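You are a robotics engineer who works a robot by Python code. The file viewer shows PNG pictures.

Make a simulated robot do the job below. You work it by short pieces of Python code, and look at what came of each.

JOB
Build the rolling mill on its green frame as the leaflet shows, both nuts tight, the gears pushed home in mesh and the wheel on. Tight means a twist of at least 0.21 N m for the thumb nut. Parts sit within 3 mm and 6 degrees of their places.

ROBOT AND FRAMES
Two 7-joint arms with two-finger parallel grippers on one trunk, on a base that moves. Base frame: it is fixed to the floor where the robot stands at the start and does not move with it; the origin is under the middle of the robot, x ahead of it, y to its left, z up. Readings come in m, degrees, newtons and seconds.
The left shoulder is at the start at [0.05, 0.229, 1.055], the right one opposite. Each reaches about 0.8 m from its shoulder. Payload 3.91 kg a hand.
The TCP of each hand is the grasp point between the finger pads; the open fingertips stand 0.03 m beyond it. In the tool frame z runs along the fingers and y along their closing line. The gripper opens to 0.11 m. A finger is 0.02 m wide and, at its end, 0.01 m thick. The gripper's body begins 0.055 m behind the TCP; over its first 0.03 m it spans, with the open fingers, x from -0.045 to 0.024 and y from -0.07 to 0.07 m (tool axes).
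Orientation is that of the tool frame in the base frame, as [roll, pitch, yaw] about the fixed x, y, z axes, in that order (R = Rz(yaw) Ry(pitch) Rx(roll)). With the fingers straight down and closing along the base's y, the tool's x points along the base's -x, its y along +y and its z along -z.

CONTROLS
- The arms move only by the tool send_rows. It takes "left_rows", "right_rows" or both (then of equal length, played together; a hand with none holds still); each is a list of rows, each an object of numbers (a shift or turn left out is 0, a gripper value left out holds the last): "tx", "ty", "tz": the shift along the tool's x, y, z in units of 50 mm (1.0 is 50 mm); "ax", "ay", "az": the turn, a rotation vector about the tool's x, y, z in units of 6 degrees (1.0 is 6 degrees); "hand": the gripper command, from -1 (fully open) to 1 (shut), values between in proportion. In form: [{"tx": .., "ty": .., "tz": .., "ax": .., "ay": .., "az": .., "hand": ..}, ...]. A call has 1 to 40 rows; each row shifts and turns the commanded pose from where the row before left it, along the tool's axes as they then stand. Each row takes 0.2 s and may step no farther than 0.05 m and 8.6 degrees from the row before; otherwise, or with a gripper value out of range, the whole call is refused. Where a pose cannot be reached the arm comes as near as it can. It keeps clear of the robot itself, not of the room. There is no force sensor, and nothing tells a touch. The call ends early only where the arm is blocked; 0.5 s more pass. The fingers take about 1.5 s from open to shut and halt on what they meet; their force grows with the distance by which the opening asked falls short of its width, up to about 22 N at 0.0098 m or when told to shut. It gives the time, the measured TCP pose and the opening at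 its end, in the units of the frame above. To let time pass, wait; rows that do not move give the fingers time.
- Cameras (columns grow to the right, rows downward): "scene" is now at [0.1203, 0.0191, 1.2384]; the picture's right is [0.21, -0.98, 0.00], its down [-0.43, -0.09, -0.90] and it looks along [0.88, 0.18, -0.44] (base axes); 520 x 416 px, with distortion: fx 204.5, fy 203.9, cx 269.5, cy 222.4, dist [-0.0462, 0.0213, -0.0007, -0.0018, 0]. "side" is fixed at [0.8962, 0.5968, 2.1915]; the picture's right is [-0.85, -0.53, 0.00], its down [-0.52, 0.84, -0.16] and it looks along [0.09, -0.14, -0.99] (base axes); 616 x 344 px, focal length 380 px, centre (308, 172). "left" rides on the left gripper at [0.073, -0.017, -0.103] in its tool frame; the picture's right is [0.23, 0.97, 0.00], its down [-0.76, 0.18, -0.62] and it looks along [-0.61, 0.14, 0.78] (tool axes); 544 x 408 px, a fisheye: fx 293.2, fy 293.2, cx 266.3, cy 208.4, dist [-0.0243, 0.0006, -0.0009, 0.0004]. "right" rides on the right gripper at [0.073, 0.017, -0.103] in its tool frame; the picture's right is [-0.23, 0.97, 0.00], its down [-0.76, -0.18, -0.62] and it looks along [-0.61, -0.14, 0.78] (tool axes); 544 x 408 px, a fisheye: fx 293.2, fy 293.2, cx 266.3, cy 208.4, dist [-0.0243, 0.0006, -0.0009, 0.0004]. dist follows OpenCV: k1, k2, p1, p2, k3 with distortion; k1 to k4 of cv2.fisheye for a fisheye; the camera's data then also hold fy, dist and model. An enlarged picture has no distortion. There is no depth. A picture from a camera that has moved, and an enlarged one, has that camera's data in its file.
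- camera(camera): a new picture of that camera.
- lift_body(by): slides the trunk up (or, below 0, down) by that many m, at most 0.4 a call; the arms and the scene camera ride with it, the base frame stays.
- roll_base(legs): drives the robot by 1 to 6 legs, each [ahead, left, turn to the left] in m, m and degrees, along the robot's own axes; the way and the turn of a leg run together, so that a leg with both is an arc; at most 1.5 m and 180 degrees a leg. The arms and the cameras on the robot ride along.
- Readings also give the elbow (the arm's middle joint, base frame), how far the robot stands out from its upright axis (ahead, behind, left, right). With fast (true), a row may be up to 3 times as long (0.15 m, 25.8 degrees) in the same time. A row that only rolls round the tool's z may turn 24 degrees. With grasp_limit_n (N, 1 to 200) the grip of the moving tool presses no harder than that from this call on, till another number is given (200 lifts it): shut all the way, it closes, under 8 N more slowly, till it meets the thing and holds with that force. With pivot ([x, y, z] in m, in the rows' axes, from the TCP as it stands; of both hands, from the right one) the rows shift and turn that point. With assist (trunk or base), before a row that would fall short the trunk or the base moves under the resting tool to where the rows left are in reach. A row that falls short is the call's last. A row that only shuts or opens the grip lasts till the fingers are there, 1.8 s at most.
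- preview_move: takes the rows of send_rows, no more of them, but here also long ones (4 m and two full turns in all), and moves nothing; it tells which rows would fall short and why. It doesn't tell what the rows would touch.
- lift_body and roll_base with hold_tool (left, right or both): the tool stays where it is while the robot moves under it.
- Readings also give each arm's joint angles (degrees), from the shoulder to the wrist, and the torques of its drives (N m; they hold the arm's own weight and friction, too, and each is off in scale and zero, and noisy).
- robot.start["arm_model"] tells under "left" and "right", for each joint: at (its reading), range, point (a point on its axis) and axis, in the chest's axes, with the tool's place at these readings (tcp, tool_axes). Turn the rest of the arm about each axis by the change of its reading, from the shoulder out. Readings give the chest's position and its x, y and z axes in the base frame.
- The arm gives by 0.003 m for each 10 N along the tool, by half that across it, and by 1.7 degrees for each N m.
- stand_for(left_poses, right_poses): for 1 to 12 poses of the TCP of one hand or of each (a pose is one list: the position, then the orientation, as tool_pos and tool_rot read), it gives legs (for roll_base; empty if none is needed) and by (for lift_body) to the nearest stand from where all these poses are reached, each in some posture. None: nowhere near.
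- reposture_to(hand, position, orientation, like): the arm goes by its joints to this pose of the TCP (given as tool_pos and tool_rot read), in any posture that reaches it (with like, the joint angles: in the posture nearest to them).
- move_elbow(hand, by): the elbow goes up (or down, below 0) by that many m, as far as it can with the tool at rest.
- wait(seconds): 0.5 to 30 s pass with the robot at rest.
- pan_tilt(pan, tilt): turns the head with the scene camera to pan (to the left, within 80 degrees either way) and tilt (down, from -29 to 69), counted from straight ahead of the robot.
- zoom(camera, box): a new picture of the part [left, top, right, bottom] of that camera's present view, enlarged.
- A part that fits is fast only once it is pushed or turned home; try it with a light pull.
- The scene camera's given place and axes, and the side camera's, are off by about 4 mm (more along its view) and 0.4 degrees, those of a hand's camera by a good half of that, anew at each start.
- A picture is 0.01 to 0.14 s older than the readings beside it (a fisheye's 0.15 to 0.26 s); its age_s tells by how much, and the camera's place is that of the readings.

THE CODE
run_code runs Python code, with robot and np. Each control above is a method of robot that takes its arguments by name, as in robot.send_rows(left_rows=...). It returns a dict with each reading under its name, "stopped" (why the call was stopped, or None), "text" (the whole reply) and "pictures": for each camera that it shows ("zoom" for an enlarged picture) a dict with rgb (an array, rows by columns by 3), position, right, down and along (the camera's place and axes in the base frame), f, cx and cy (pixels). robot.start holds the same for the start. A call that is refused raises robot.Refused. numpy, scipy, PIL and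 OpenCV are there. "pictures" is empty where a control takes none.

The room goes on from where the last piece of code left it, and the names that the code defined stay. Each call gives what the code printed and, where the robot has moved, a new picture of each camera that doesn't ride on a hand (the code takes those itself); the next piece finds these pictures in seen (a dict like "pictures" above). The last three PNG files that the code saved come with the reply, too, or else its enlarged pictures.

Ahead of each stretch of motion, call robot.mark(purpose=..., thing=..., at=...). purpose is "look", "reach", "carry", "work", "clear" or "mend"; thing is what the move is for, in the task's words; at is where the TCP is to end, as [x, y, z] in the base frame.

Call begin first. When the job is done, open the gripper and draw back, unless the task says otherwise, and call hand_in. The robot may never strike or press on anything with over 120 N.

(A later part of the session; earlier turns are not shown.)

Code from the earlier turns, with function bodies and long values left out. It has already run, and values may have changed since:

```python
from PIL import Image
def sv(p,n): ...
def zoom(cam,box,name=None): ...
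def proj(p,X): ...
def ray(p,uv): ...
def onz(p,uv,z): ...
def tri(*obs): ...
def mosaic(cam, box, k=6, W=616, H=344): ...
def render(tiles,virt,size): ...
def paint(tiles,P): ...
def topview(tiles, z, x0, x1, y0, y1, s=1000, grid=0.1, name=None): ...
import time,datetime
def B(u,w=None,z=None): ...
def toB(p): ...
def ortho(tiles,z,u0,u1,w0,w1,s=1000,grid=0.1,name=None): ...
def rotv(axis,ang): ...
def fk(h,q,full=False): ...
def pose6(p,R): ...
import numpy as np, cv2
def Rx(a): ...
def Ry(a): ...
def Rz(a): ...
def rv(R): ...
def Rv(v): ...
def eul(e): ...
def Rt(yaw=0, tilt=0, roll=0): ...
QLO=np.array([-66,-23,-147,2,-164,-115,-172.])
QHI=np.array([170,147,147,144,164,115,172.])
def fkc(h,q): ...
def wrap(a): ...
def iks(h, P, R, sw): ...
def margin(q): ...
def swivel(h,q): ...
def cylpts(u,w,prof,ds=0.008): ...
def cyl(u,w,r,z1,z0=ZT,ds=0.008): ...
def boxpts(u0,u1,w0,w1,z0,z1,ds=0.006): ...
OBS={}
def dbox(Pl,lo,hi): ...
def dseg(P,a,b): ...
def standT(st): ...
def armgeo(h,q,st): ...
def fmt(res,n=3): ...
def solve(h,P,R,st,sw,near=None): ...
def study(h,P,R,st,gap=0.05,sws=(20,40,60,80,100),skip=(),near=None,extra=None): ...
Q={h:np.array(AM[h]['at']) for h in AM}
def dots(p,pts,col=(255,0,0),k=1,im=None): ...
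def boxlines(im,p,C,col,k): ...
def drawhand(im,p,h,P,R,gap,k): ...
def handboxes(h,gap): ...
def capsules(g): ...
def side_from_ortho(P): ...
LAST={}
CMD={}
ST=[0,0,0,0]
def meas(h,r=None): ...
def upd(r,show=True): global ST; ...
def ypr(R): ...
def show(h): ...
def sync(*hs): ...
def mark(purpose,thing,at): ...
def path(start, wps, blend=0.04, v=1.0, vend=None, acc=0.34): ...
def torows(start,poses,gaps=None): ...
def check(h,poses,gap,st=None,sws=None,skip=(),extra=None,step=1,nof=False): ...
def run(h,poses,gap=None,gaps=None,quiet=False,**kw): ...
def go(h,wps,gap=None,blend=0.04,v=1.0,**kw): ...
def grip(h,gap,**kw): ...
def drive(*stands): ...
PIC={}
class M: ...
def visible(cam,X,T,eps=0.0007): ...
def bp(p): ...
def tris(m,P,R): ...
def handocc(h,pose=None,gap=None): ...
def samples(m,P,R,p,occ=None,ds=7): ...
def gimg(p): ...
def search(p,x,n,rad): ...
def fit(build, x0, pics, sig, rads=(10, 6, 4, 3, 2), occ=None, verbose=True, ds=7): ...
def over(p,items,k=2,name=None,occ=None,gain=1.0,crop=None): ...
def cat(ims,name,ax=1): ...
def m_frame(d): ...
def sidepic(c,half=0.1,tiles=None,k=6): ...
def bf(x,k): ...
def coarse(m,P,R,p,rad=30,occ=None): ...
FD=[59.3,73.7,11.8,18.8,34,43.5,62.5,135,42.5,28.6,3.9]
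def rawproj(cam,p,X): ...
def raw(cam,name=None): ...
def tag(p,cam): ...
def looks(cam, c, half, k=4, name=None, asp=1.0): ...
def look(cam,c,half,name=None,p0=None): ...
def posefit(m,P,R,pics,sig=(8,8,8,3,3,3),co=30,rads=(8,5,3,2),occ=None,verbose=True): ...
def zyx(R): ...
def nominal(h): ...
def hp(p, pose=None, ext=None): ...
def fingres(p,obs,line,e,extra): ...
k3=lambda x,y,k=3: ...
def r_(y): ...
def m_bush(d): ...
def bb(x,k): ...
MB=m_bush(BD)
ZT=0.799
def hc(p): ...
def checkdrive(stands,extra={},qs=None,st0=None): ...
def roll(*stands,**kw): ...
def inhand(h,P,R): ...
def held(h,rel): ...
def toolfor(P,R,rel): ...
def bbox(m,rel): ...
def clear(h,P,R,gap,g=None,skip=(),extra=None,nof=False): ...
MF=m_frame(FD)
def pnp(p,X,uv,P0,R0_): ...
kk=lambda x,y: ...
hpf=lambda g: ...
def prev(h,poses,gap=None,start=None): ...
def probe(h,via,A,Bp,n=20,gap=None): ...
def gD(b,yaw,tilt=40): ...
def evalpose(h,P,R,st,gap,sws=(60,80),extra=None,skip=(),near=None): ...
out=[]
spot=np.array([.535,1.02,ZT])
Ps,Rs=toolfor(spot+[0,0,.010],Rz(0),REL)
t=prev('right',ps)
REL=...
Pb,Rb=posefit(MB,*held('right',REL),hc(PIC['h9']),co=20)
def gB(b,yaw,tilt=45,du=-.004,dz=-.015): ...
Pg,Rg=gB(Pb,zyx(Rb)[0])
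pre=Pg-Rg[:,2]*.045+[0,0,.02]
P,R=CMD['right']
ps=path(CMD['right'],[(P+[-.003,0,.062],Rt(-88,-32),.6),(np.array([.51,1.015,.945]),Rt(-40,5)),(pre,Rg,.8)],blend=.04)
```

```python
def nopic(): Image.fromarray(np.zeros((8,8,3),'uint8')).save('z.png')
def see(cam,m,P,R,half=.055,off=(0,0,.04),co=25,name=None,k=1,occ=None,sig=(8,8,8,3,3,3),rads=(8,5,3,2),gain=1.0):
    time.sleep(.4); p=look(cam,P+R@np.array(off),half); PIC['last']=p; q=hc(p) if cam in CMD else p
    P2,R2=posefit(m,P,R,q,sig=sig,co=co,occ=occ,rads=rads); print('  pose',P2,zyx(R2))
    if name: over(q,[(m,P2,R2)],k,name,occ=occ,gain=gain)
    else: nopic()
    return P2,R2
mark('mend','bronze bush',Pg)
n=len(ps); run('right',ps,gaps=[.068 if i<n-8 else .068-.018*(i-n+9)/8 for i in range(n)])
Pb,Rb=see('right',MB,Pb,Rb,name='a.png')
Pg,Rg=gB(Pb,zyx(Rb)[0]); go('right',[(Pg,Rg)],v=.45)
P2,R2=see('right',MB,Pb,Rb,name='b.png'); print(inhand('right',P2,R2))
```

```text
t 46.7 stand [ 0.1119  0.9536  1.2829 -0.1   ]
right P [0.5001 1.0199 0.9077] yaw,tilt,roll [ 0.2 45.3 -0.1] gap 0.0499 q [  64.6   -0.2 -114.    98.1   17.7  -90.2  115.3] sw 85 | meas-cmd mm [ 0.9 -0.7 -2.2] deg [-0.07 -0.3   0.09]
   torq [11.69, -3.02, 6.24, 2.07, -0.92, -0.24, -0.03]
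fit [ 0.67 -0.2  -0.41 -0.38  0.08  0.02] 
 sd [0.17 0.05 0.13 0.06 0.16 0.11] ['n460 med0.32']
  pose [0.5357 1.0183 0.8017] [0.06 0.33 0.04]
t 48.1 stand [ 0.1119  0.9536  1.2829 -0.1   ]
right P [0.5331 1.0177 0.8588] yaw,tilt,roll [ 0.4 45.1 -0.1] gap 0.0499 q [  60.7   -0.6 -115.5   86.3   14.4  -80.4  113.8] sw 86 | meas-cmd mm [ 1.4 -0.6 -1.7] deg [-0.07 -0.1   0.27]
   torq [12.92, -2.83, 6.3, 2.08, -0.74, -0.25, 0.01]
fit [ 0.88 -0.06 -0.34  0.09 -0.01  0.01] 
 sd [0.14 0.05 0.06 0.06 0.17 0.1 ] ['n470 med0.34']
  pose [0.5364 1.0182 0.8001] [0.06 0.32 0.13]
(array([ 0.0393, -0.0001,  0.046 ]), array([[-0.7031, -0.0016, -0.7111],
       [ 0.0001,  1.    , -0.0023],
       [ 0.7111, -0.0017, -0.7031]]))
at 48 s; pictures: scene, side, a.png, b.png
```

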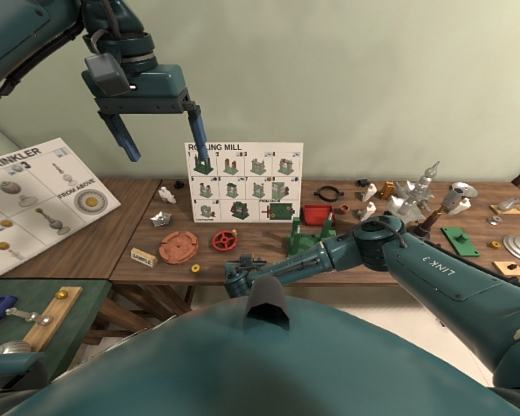

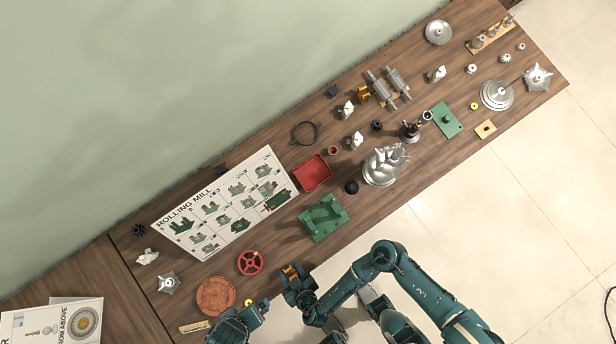

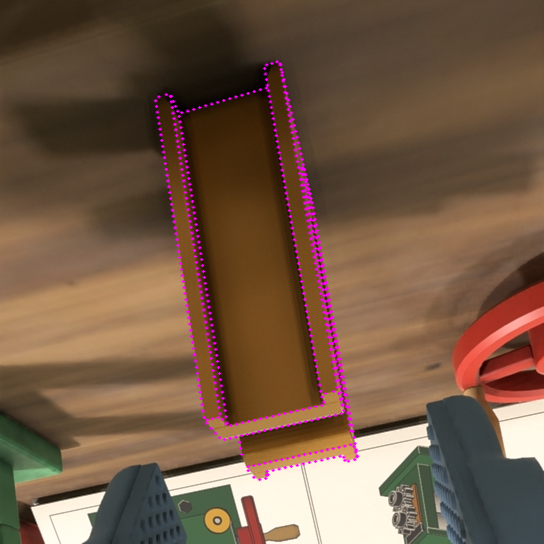

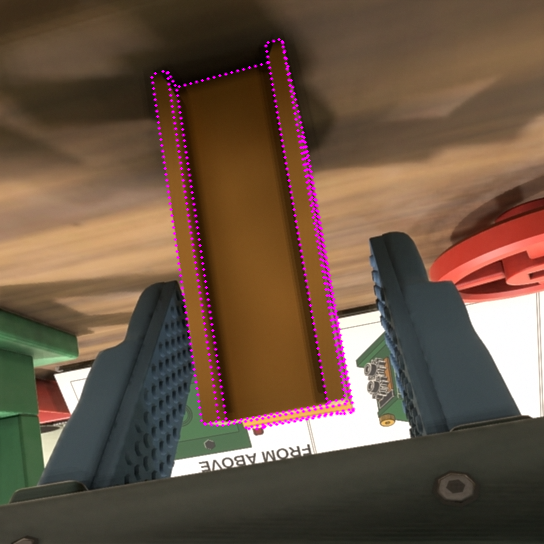

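```python
def jac(h,q):
    s=1 if h=='left' else -1; k=fkc(h,q); r=np.radians(q)
    A1=rotv([0,-1,0],r[0]); ax=[np.array([0,-1.,0]),A1@[s,0,0],k['A']@[0,0,s],k['a4'],k['A4']@[0,0,s],k['a6'],-k['R'][:,2]*s]
    pt=[k['S']]*3+[k['E']]+[k['W']]*3
    return np.array([np.r_[np.cross(a,k['P']-p),a] for a,p in zip(ax,pt)]).T,k
WT=np.ones(7)
def simq(h,q0,poses,st=None,W=None,sub=3,start=None):
    st=st or ST; Rs,ts=standT(st); q=np.array(q0,float); W=WT if W is None else W; out=[]
    k=fkc(h,q); prevp=(k['P'],k['R'])
    for P,R in poses:
        P=Rs.T@(P-ts); R=Rs.T@R; w=rv(prevp[1].T@R)
        n=max(sub,int(np.linalg.norm(P-prevp[0])/.02),int(np.linalg.norm(w)/.06))
        for t in list(np.arange(1,n+1)/n)+[1]:
            Pt=prevp[0]+(P-prevp[0])*t; Rt_=prevp[1]@Rv(w*t)
            J,k=jac(h,q); e=np.r_[Pt-k['P'],rv(Rt_@k['R'].T)]; Wi=1/W
            for it in range(3):
                dq=np.degrees(Wi*(J.T@np.linalg.solve((J*Wi)@J.T+1e-5*np.eye(6),e))); bad=(q+dq>QHI)|(q+dq<QLO)
                if not bad.any(): break
                Wi=Wi*np.where(bad,1e-4,1)
            q=np.clip(q+dq,QLO,QHI)
        prevp=(P,R); out.append(q.copy())
    return np.array(out)
qs=simq('right',[33.8,15.6,-59.7,81.4,61.2,-60.4,134.7],ps); print(qs[-1],swivel('right',qs[-1]))
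HIST=[('right',np.array([33.8,15.6,-59.7,81.4,61.2,-60.4,134.7]),ps,list(ST),np.array([64.6,-0.2,-114.,98.1,17.7,-90.2,115.3]))]
_run=run
def run(h,poses,*a,**k):
    q0=Q[h].copy(); r=_run(h,poses,*a,**k); HIST.append((h,q0,poses,list(ST),Q[h].copy())); return r
def checks(h,poses,gap,st=None,q0=None,skip=(),extra=None,dsw=(0,),n=4):
    st=st or ST; qs=simq(h,Q[h] if q0 is None else q0,poses,st); sw=[swivel(h,q) for q in qs]
    err=max(np.linalg.norm(armgeo(h,q,st)['P']-p[0]) for q,p in zip(qs,poses))
    print('  rows',len(poses),'sw',np.round(sw[::max(1,len(sw)//6)]+sw[-1:]).astype(int),'margin %.0f'%min(margin(q) for q in qs),'err %.4f'%err,'qend',np.round(qs[-1]).astype(int))
    for d in dsw:
        worst=[]
        for i,(q,(P,R)) in enumerate(zip(qs,poses)):
            q2=solve(h,P,R,st,sw[i]+d,q) if d else q
            if q2 is None: q2=q
            worst+=[(x,k+'@%d'%i,o) for x,k,o in clear(h,P,R,gap,armgeo(h,q2,st),skip,extra)[:25]]
        worst.sort(); print('   dsw',d,fmt(worst,n))
    return qs[-1]
del OBS['tmp']
grip('right',0); REL=inhand('right',P2,R2)
PFr=np.array([.6215,.8151,.7995]); RFr=Rz(-.45)
def fr(x,y,z): return PFr+RFr@np.array([x,y,z])*1e-3
Pa,Ra=toolfor(fr(0,-53,135+8),RFr,REL); P,R=CMD['right']
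ps=path(CMD['right'],[(P+[0,0,.19],R),(Pa+[-.03,.05,.05],Ra),(Pa+[-.005,0,.035],Ra,.6),(Pa,Ra,.35)],blend=[.08,.04,.02,0],v=.7)
checks('right',ps,.028,extra=bbox(MB,REL),dsw=(0,-20,20),skip=('table',))
```

```text
[  64.0001   -0.4345 -113.1139   97.8006   17.5525  -90.3819  114.3689] 83.74535960544104
right P [0.5332 1.0176 0.8589] yaw,tilt,roll [ 0.4 45.2 -0.1] gap 0.0276 q [  60.8   -0.5 -115.5   86.3   14.4  -80.4  113.8] sw 86 | meas-cmd mm [ 1.5 -0.7 -1.6] deg [-0.07 -0.2   0.27]
   torq [12.43, -3.36, 6.29, 1.67, -0.7, -0.31, 0.0]
  rows 18 sw [86 86 87 90 94 97 97] margin 19 err 0.0000 qend [  79   49 -106  117   23  -65   91]
   dsw 0 part@17/frame -1, part@17/bell 121, body@17/lamp 122, flange@0/table 128
   dsw -20 part@17/frame -1, part@17/bell 121, body@17/lamp 122, flange@0/table 128
   dsw 20 part@17/frame -1, part@17/bell 121, body@17/lamp 122, flange@0/table 128
at 49 s; pictures: scene, side
```

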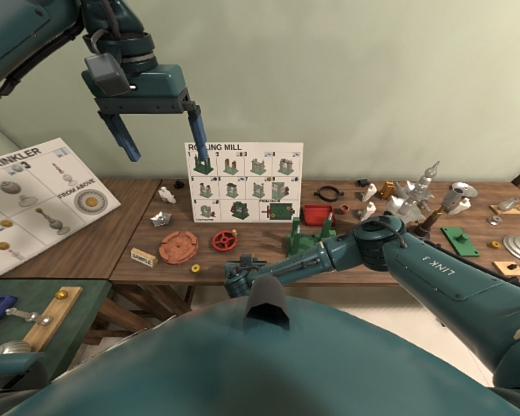

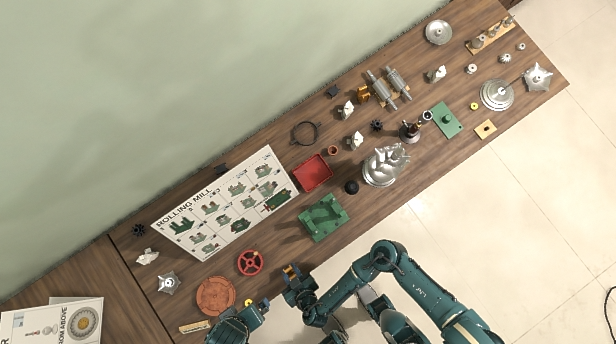

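```python
def frameobs():
    o=np.vstack([boxpts(-.059,.059,-.074,.074,0,.016,.008)]+[boxpts(a*.019,a*.034,b*.0435,b*.0625,0,.135,.005) for a in(1,-1) for b in (1,-1)]+[cyl(-a*.0265,a*.053,.004,.164,.135,.004) for a in (1,-1)])
    return o@RFr.T+PFr
OBS['frame']=frameobs()
mark('carry','bronze bush',toolfor(fr(0,-53,42.5),RFr,REL)[0])
run('right',ps)
P3,R3=see('right',MB,*held('right',REL),name='a.png'); REL=inhand('right',P3,R3); print(REL)
Pf,Rf=see('right',MF,PFr,RFr,half=.09,off=(0,-.03,.115),occ=tris(MB,P3,R3),name='b.png',k=2)
print('bush in frame mm',(P3-Pf)@Rf*1e3,zyx(Rf.T@R3))
```

```text
t 52.9 stand [ 0.1132  0.9547  1.2778 -0.1   ]
right P [0.6178 0.7628 1.0013] yaw,tilt,roll [-0.3 45.5 -0.3] gap 0.0279 q [  80.8   49.7 -107.9  117.3   23.6  -64.4   91.7] sw 99 | meas-cmd mm [ 1.8  0.4 -1.5] deg [-0.08 -0.18 -0.06]
   torq [14.39, 1.02, 9.33, 1.37, -1.47, -0.06, 0.0]
fit [-0.25 -0.21 -0.08 -0.02  0.03 -0.47] 
 sd [0.15 0.06 0.07 0.08 0.2  0.14] ['n372 med0.29']
  pose [0.6209 0.7619 0.9427] [-0.92  0.03 -0.02]
(array([ 0.0394, -0.0003,  0.0457]), array([[-0.7027, -0.0071, -0.7114],
       [-0.0081,  1.    , -0.0019],
       [ 0.7114,  0.0045, -0.7028]]))
fit [-0.31  0.7  -0.95  0.21  0.46 -0.53] 
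 sd [0.24 0.17 0.19 0.09 0.08 0.1 ] ['n267 med0.46']
  pose [0.6215 0.8151 0.8022] [-0.97  0.46  0.2 ]
bush in frame mm [ -0.8934 -52.7877 140.597 ] [ 0.06 -0.43 -0.23]
at 53 s; pictures: scene, side, a.png, b.png
```

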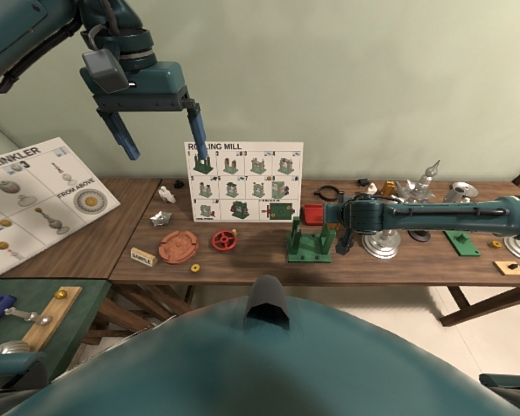

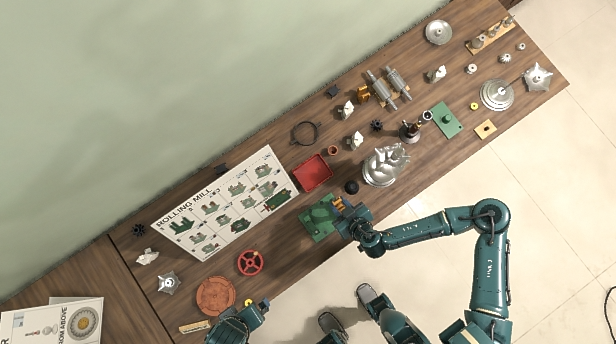

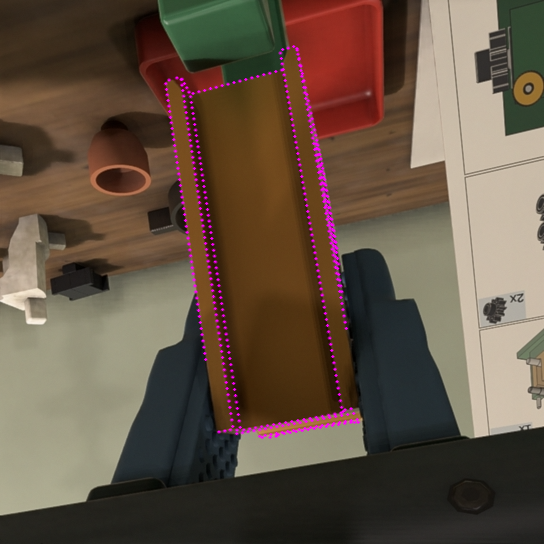

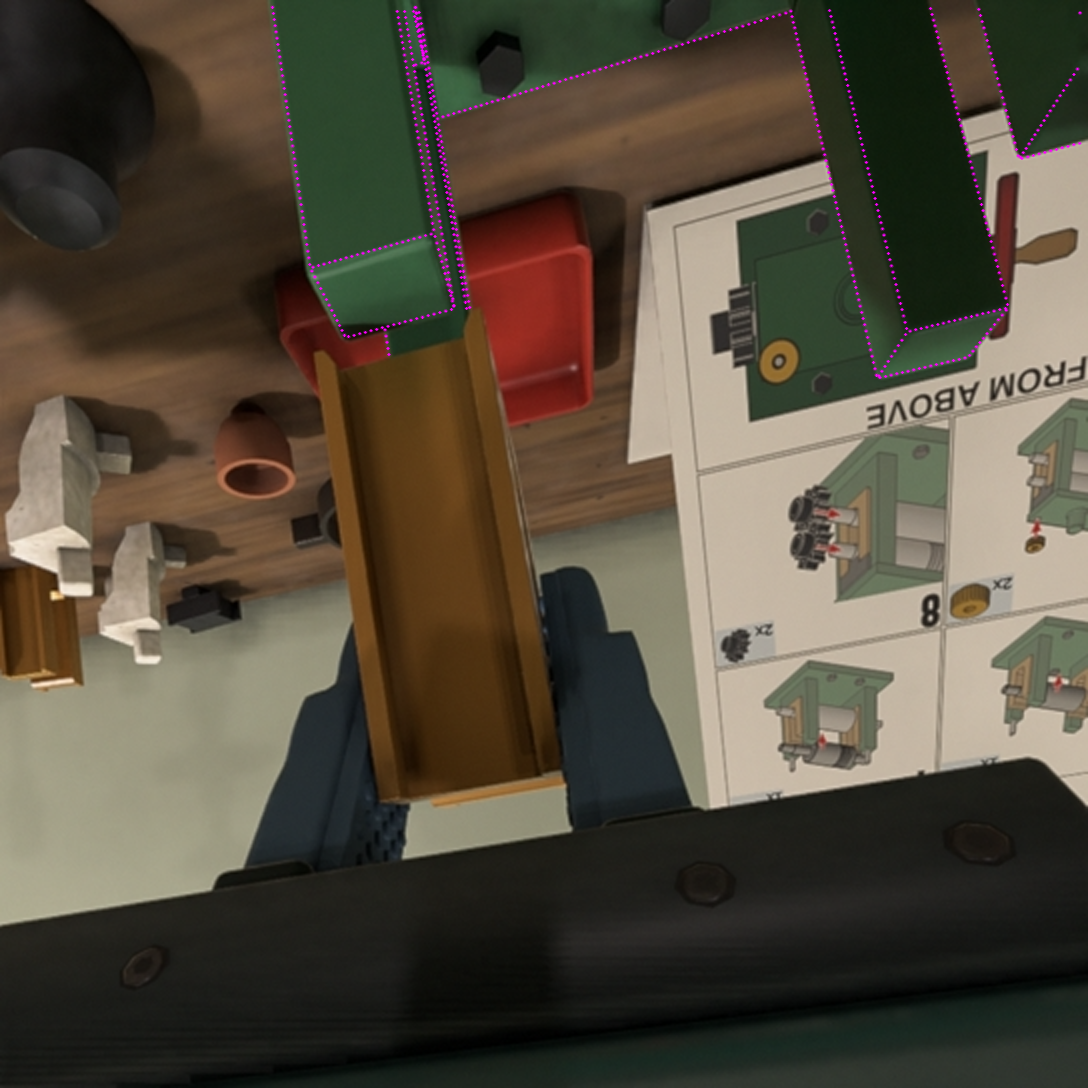

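```python
ps_=look('side',fr(0,-20,130),.07); ps_['occ']=handocc('right')
Pf2,Rf2=posefit(MF,PFr,RFr,ps_,sig=(8,8,.5,.3,.3,1),co=15,occ=tris(MB,P3,R3))
Pb2,Rb2=posefit(MB,Pf2+Rf2@((P3-Pf)@Rf),Rf2@Rf.T@R3,ps_,sig=(3,3,.1,.05,.05,1),co=0,rads=(4,3,2)); print((Pb2-Pf2)@Rf2*1e3,zyx(Rf2.T@Rb2))
over(ps_,[(MF,Pf2,Rf2),(MB,Pb2,Rb2)],3,'a.png');
```

```text
fit [-0.15 -0.9   0.11 -0.12  0.07  0.05] 
 sd [0.18 0.13 0.49 0.1  0.11 0.13] ['n202 med0.37']
fit [-0.84  0.35  0.   -0.    0.   -0.22] 
 sd [0.21 0.32 0.1  0.05 0.05 0.75] ['n33 med0.17']
[ -1.7397 -52.4437 140.5968] [-0.16 -0.43 -0.23]
at 53 s; pictures: a.png
```

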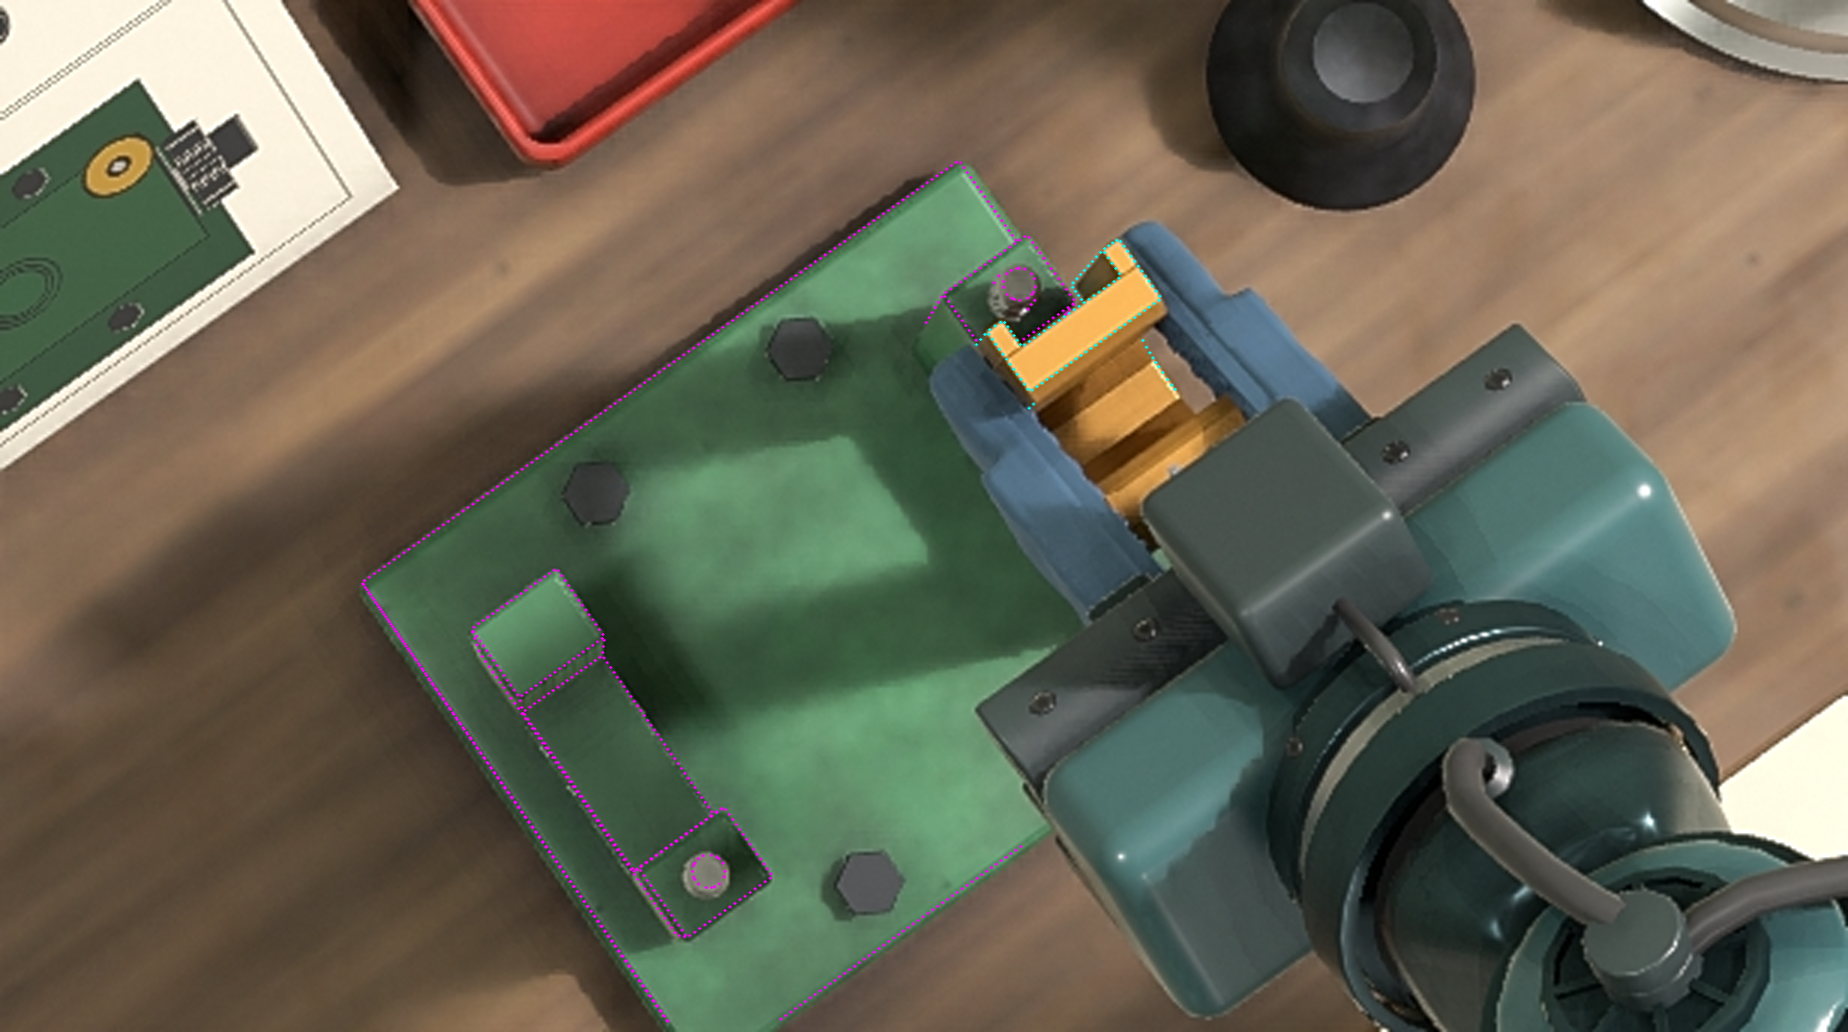

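```python
def fpos(x,y,z): return Pf+Rf@np.array([x,y,z])*1e-3
top=fpos(.3,-53,138)
A=toolfor(top,Rf,REL); Bq=toolfor(top-[0,0,.026],Rf,REL)
go('right',[(*A,.1),(*Bq,.15)],blend=0.001)
P3,R3=see('right',MB,*held('right',REL),name='a.png'); print(inhand('right',P3,R3)[0],REL[0])
Pf,Rf=see('right',MF,Pf,Rf,half=.09,off=(0,-.03,.115),occ=tris(MB,P3,R3),name='b.png',k=1)
print('bush in frame mm',(P3-Pf)@Rf*1e3,zyx(Rf.T@R3))
```

```text
t 54.5 stand [ 0.1135  0.9547  1.2778 -0.1   ]
right P [0.6192 0.7613 0.9736] yaw,tilt,roll [-0.2 44.9 -0.3] gap 0.0279 q [  77.    48.4 -108.3  113.9   20.2  -62.3   93. ] sw 99 | meas-cmd mm [ 1.6 -0.6 -0.6] deg [-0.31 -0.01  0.1 ]
   torq [14.5, 0.25, 8.46, 1.9, -0.94, -0.08, -0.01]
fit [ 0.27 -0.41  0.19 -0.09 -0.02 -0.63] 
 sd [0.23 0.06 0.07 0.08 0.22 0.13] ['n343 med0.40']
  pose [0.6223 0.7613 0.914 ] [-1.61  0.44  0.11]
[ 0.0392 -0.0007  0.046 ] [ 0.0394 -0.0003  0.0457]
fit [ 0.05  0.23  0.01 -0.04  0.23  0.06] 
 sd [0.2  0.13 0.12 0.08 0.09 0.11] ['n365 med0.38']
  pose [0.6216 0.8158 0.8023] [-0.92  0.69  0.16]
bush in frame mm [  0.1473 -54.1999 111.8379] [-0.69 -0.25 -0.04]
at 55 s; pictures: scene, side, a.png, b.png
```

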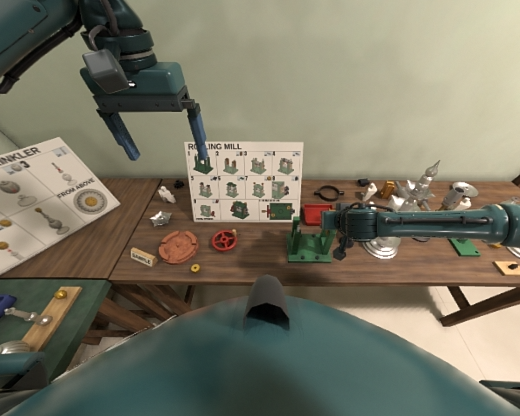

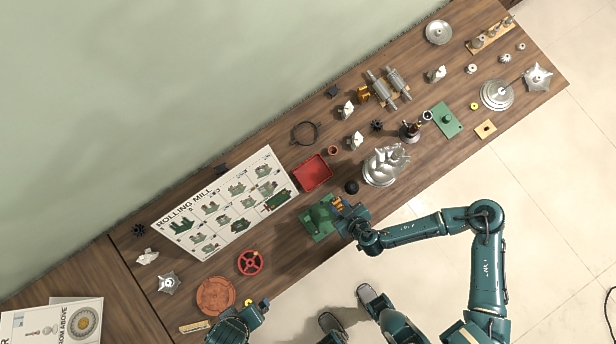

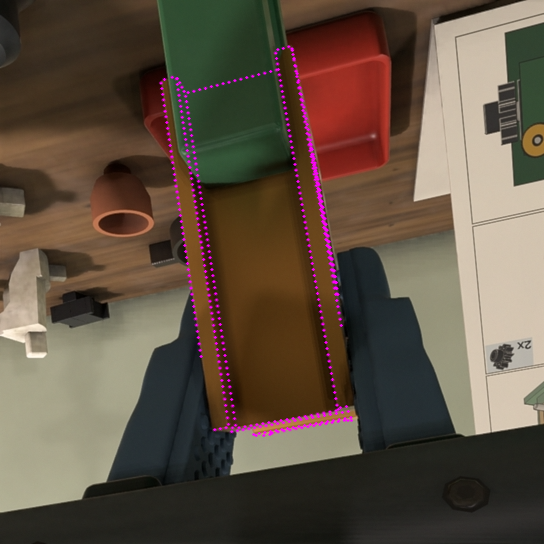

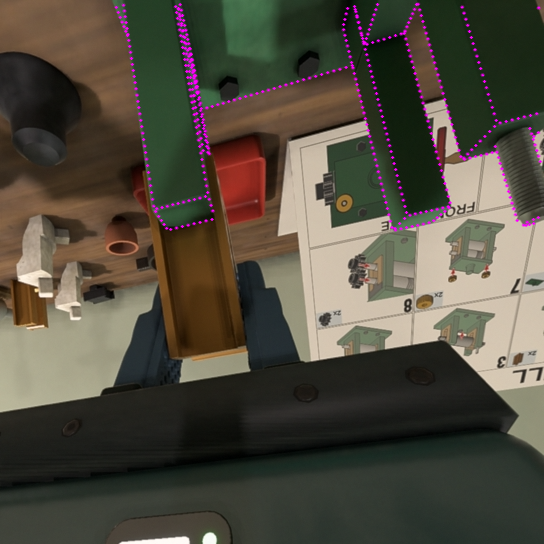

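```python
P,R=CMD['right']; go('right',[(P+[-.0002,.0005,-.0700],R)],v=.3)
Pf,Rf=see('right',MF,Pf,Rf,half=.09,off=(0,-.03,.09),occ=tris(MB,*held('right',REL)),name='b.png',k=1)
P3,R3=see('right',MB,*held('right',REL),name='a.png',occ=tris(MF,Pf,Rf),co=0); print(inhand('right',P3,R3)[0],REL[0])
print('bush in frame mm',(P3-Pf)@Rf*1e3,zyx(Rf.T@R3))
look('scene',fr(0,-53,80),.06,'c.png');
```

```text
t 56.0 stand [ 0.113   0.9546  1.2818 -0.1   ]
right P [0.6193 0.7619 0.9033] yaw,tilt,roll [-0.3 45.2  0.1] gap 0.0279 q [  68.5   44.2 -110.5  104.6   10.1  -57.2   99.5] sw 101 | meas-cmd mm [ 1.9 -0.5 -0.9] deg [-0.03 -0.31  0.28]
   torq [11.64, 2.18, 6.36, 1.52, -0.59, -0.23, 0.01]
fit [ 0.75  0.12  2.08 -0.42  0.61  0.03] 
 sd [0.21 0.18 0.26 0.15 0.17 0.12] ['n395 med0.55']
  pose [0.6212 0.8154 0.7954] [-0.89  1.29 -0.28]
fit [ 0.31 -0.08  0.14 -0.04 -0.24 -0.09] 
 sd [0.29 0.08 0.21 0.1  0.46 0.16] ['n213 med0.40']
  pose [0.6221 0.762  0.8442] [-1.06  0.22  0.17]
[ 0.0391 -0.0004  0.0459] [ 0.0394 -0.0003  0.0457]
bush in frame mm [  0.6748 -53.5219  48.5387] [-0.18 -1.07  0.45]
at 56 s; pictures: scene, side, b.png, a.png, c.png
```

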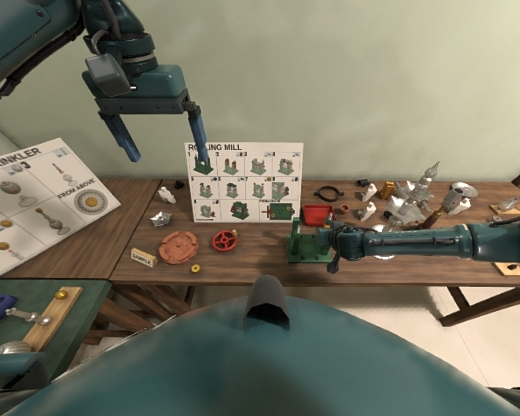

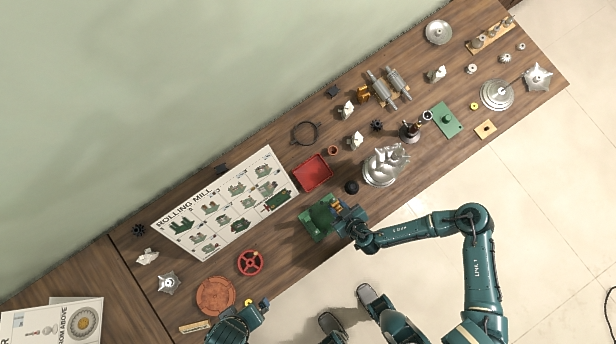

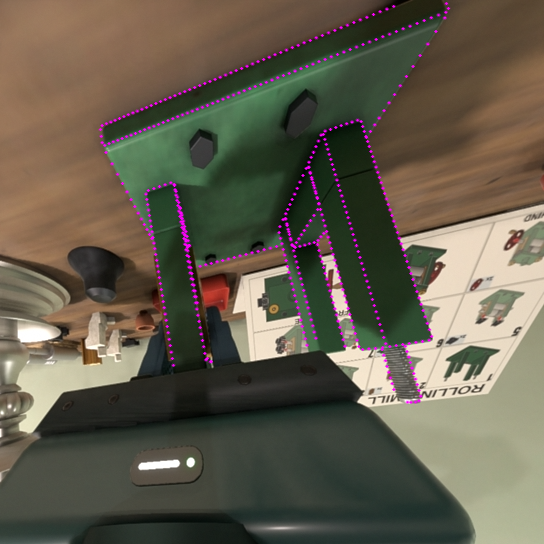

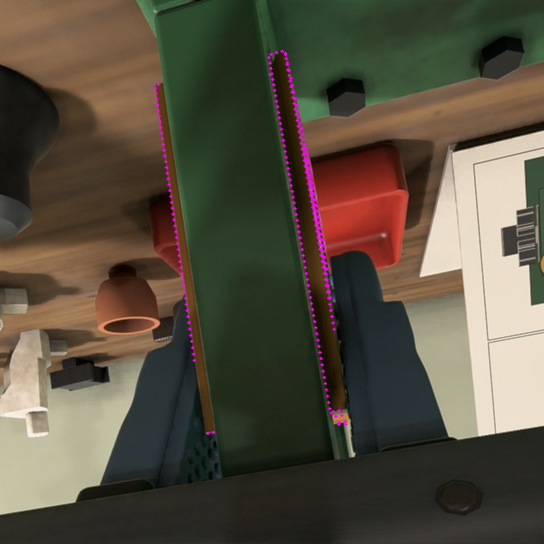

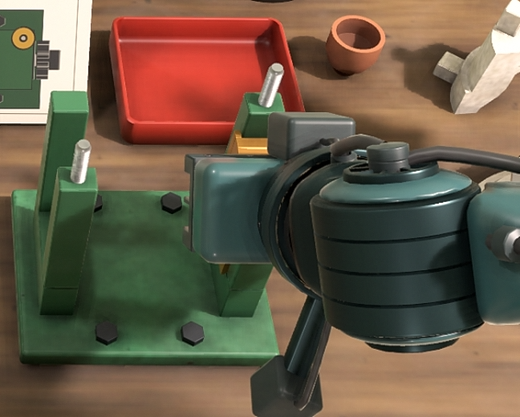

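```python
ALL=[]
_look=look
def look(*a,**k):
    p=_look(*a,**k); ALL.append(p); return p
pa=look('right',fr(0,0,50),.085); pb=look('right',fr(0,-45,45),.04)
occ=tris(MB,P3,R3); pp=[hc(pa),hc(pb)]
for p in pp: p['occ']=np.concatenate([p['occ'],occ])
pp.append(hc(PIC['h4']))
P0=np.array([.6216,.8158,.8015])
def bf(x,k):
    o=x[11:17] if k<2 else x[17:23]
    return m_frame(x[:11]),P0+o[:3]*1e-3,Rv(np.radians(o[3:]))@Rz(-.7)
x=fit(bf,FD+[0,0,0,0,.5,0]+[0,-.7,-.7,0,.5,0],pp,[.7,.7,1,.5,.5,.5,.5,1,1,1,.3]+[3,3,3,.5,.5,.5]*2,rads=(10,6,4,3,2))
cat([over(pp[k],[bf(x,k)],2,gain=1.5)[:,100:1000] for k in (0,1)],'a.png'); _,Pf,Rf=bf(x,0); print('bush in frame mm',(P3-Pf)@Rf*1e3,zyx(Rf.T@R3))
```

```text
fit [ 59.16  73.92  10.49  18.99  33.68  43.19  62.72 135.07  42.61  28.69   3.78   0.37   0.31  -2.85   0.33   0.66  -0.26  -0.49  -0.97  -0.24   0.09   0.48
   0.17] 
 sd [0.25 0.26 0.36 0.16 0.17 0.16 0.23 0.56 0.56 0.39 0.11 0.45 0.14 0.53 0.04 0.1  0.07 0.68 0.24 1.22 0.09 0.12 0.1 ] ['n342 med0.49', 'n235 med0.38', 'n427 med0.42']
bush in frame mm [  0.5446 -53.7946  45.8354] [-0.1  -0.45 -0.15]
at 56 s; pictures: a.png
```

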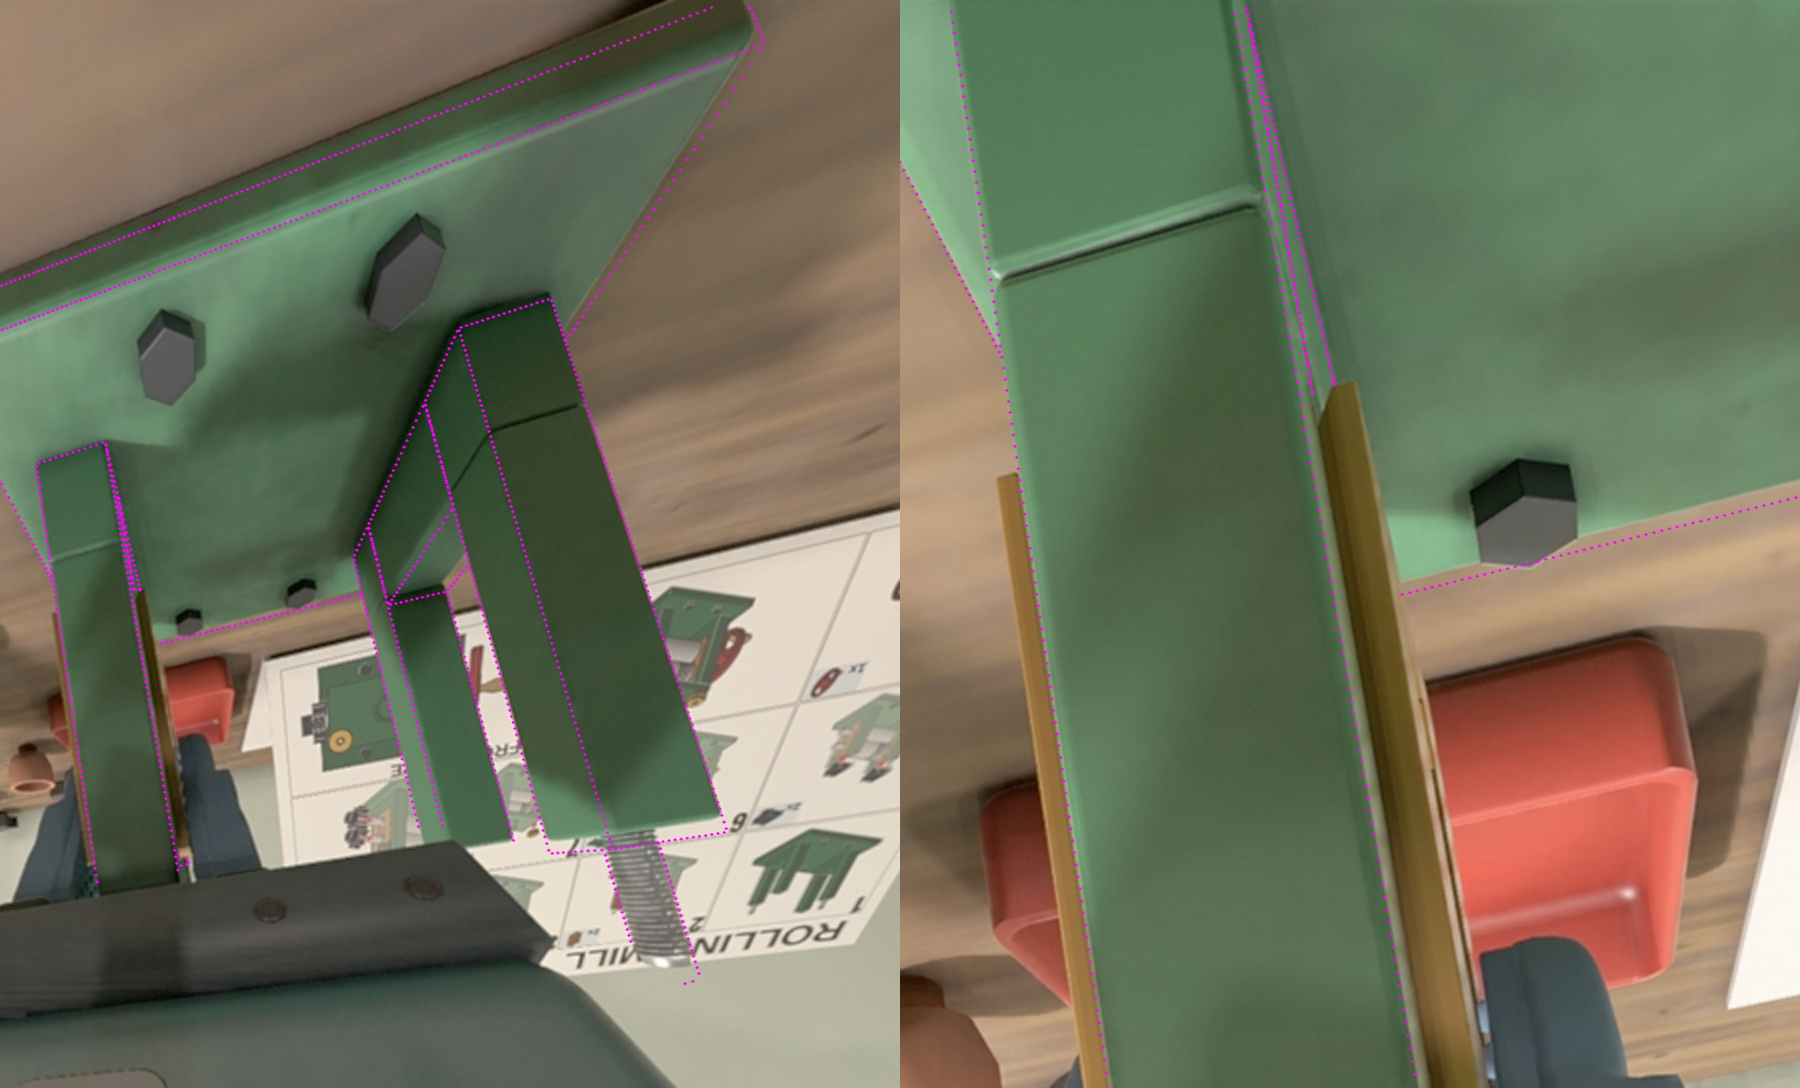

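```python
print(pa['age_s'])
def still(h,n=1): return upd(robot.send_rows(**{h+'_rows':[{'tx':0.0}]*n}),False)
still('right',2); show('right'); print(LAST['t'])
pa=look('right',fr(0,0,50),.085); pb=look('right',fr(0,-45,45),.04); print(pa['age_s'])
pp=[hc(pa),hc(pb)]
for p in pp: p['occ']=np.concatenate([p['occ'],occ])
pp.append(hc(PIC['h4']))
x=fit(bf,FD+[0,0,0,0,.5,0]+[0,-.7,-.7,0,.5,0],pp,[.7,.7,1,.5,.5,.5,.5,1,1,1,.3]+[3,3,3,.5,.5,.5]*2,rads=(14,10,6,4,3,2))
cat([over(pp[k],[bf(x,k)],2,gain=1.5)[:,100:1000] for k in (0,1)],'a.png'); _,Pf,Rf=bf(x,0); print('bush in frame mm',(P3-Pf)@Rf*1e3,zyx(Rf.T@R3))
```

```text
0.241
right P [0.6193 0.7619 0.9033] yaw,tilt,roll [-0.3 45.2  0.1] gap 0.0279 q [  68.5   44.2 -110.5  104.6   10.1  -57.2   99.5] sw 101 | meas-cmd mm [ 1.9 -0.5 -0.9] deg [-0.03 -0.31  0.28]
   torq [12.43, 2.16, 6.05, 1.88, -0.29, -0.35, 0.0]
56.5
0.242
fit [ 59.83  74.43  10.71  19.11  33.56  43.    62.56 134.87  41.92  28.89   3.76   0.34   0.07   0.6    0.17   0.65   0.05   0.18  -0.41  -0.26   0.27   0.27
   0.25] 
 sd [0.22 0.26 0.16 0.16 0.16 0.15 0.22 0.5  0.38 0.4  0.1  0.42 0.13 0.45 0.03 0.09 0.06 0.67 0.24 1.22 0.09 0.11 0.09] ['n456 med0.40', 'n262 med0.22', 'n423 med0.38']
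bush in frame mm [  0.3279 -53.7021  42.2323] [-0.41 -0.43  0.01]
at 57 s; pictures: scene, side, a.png
```

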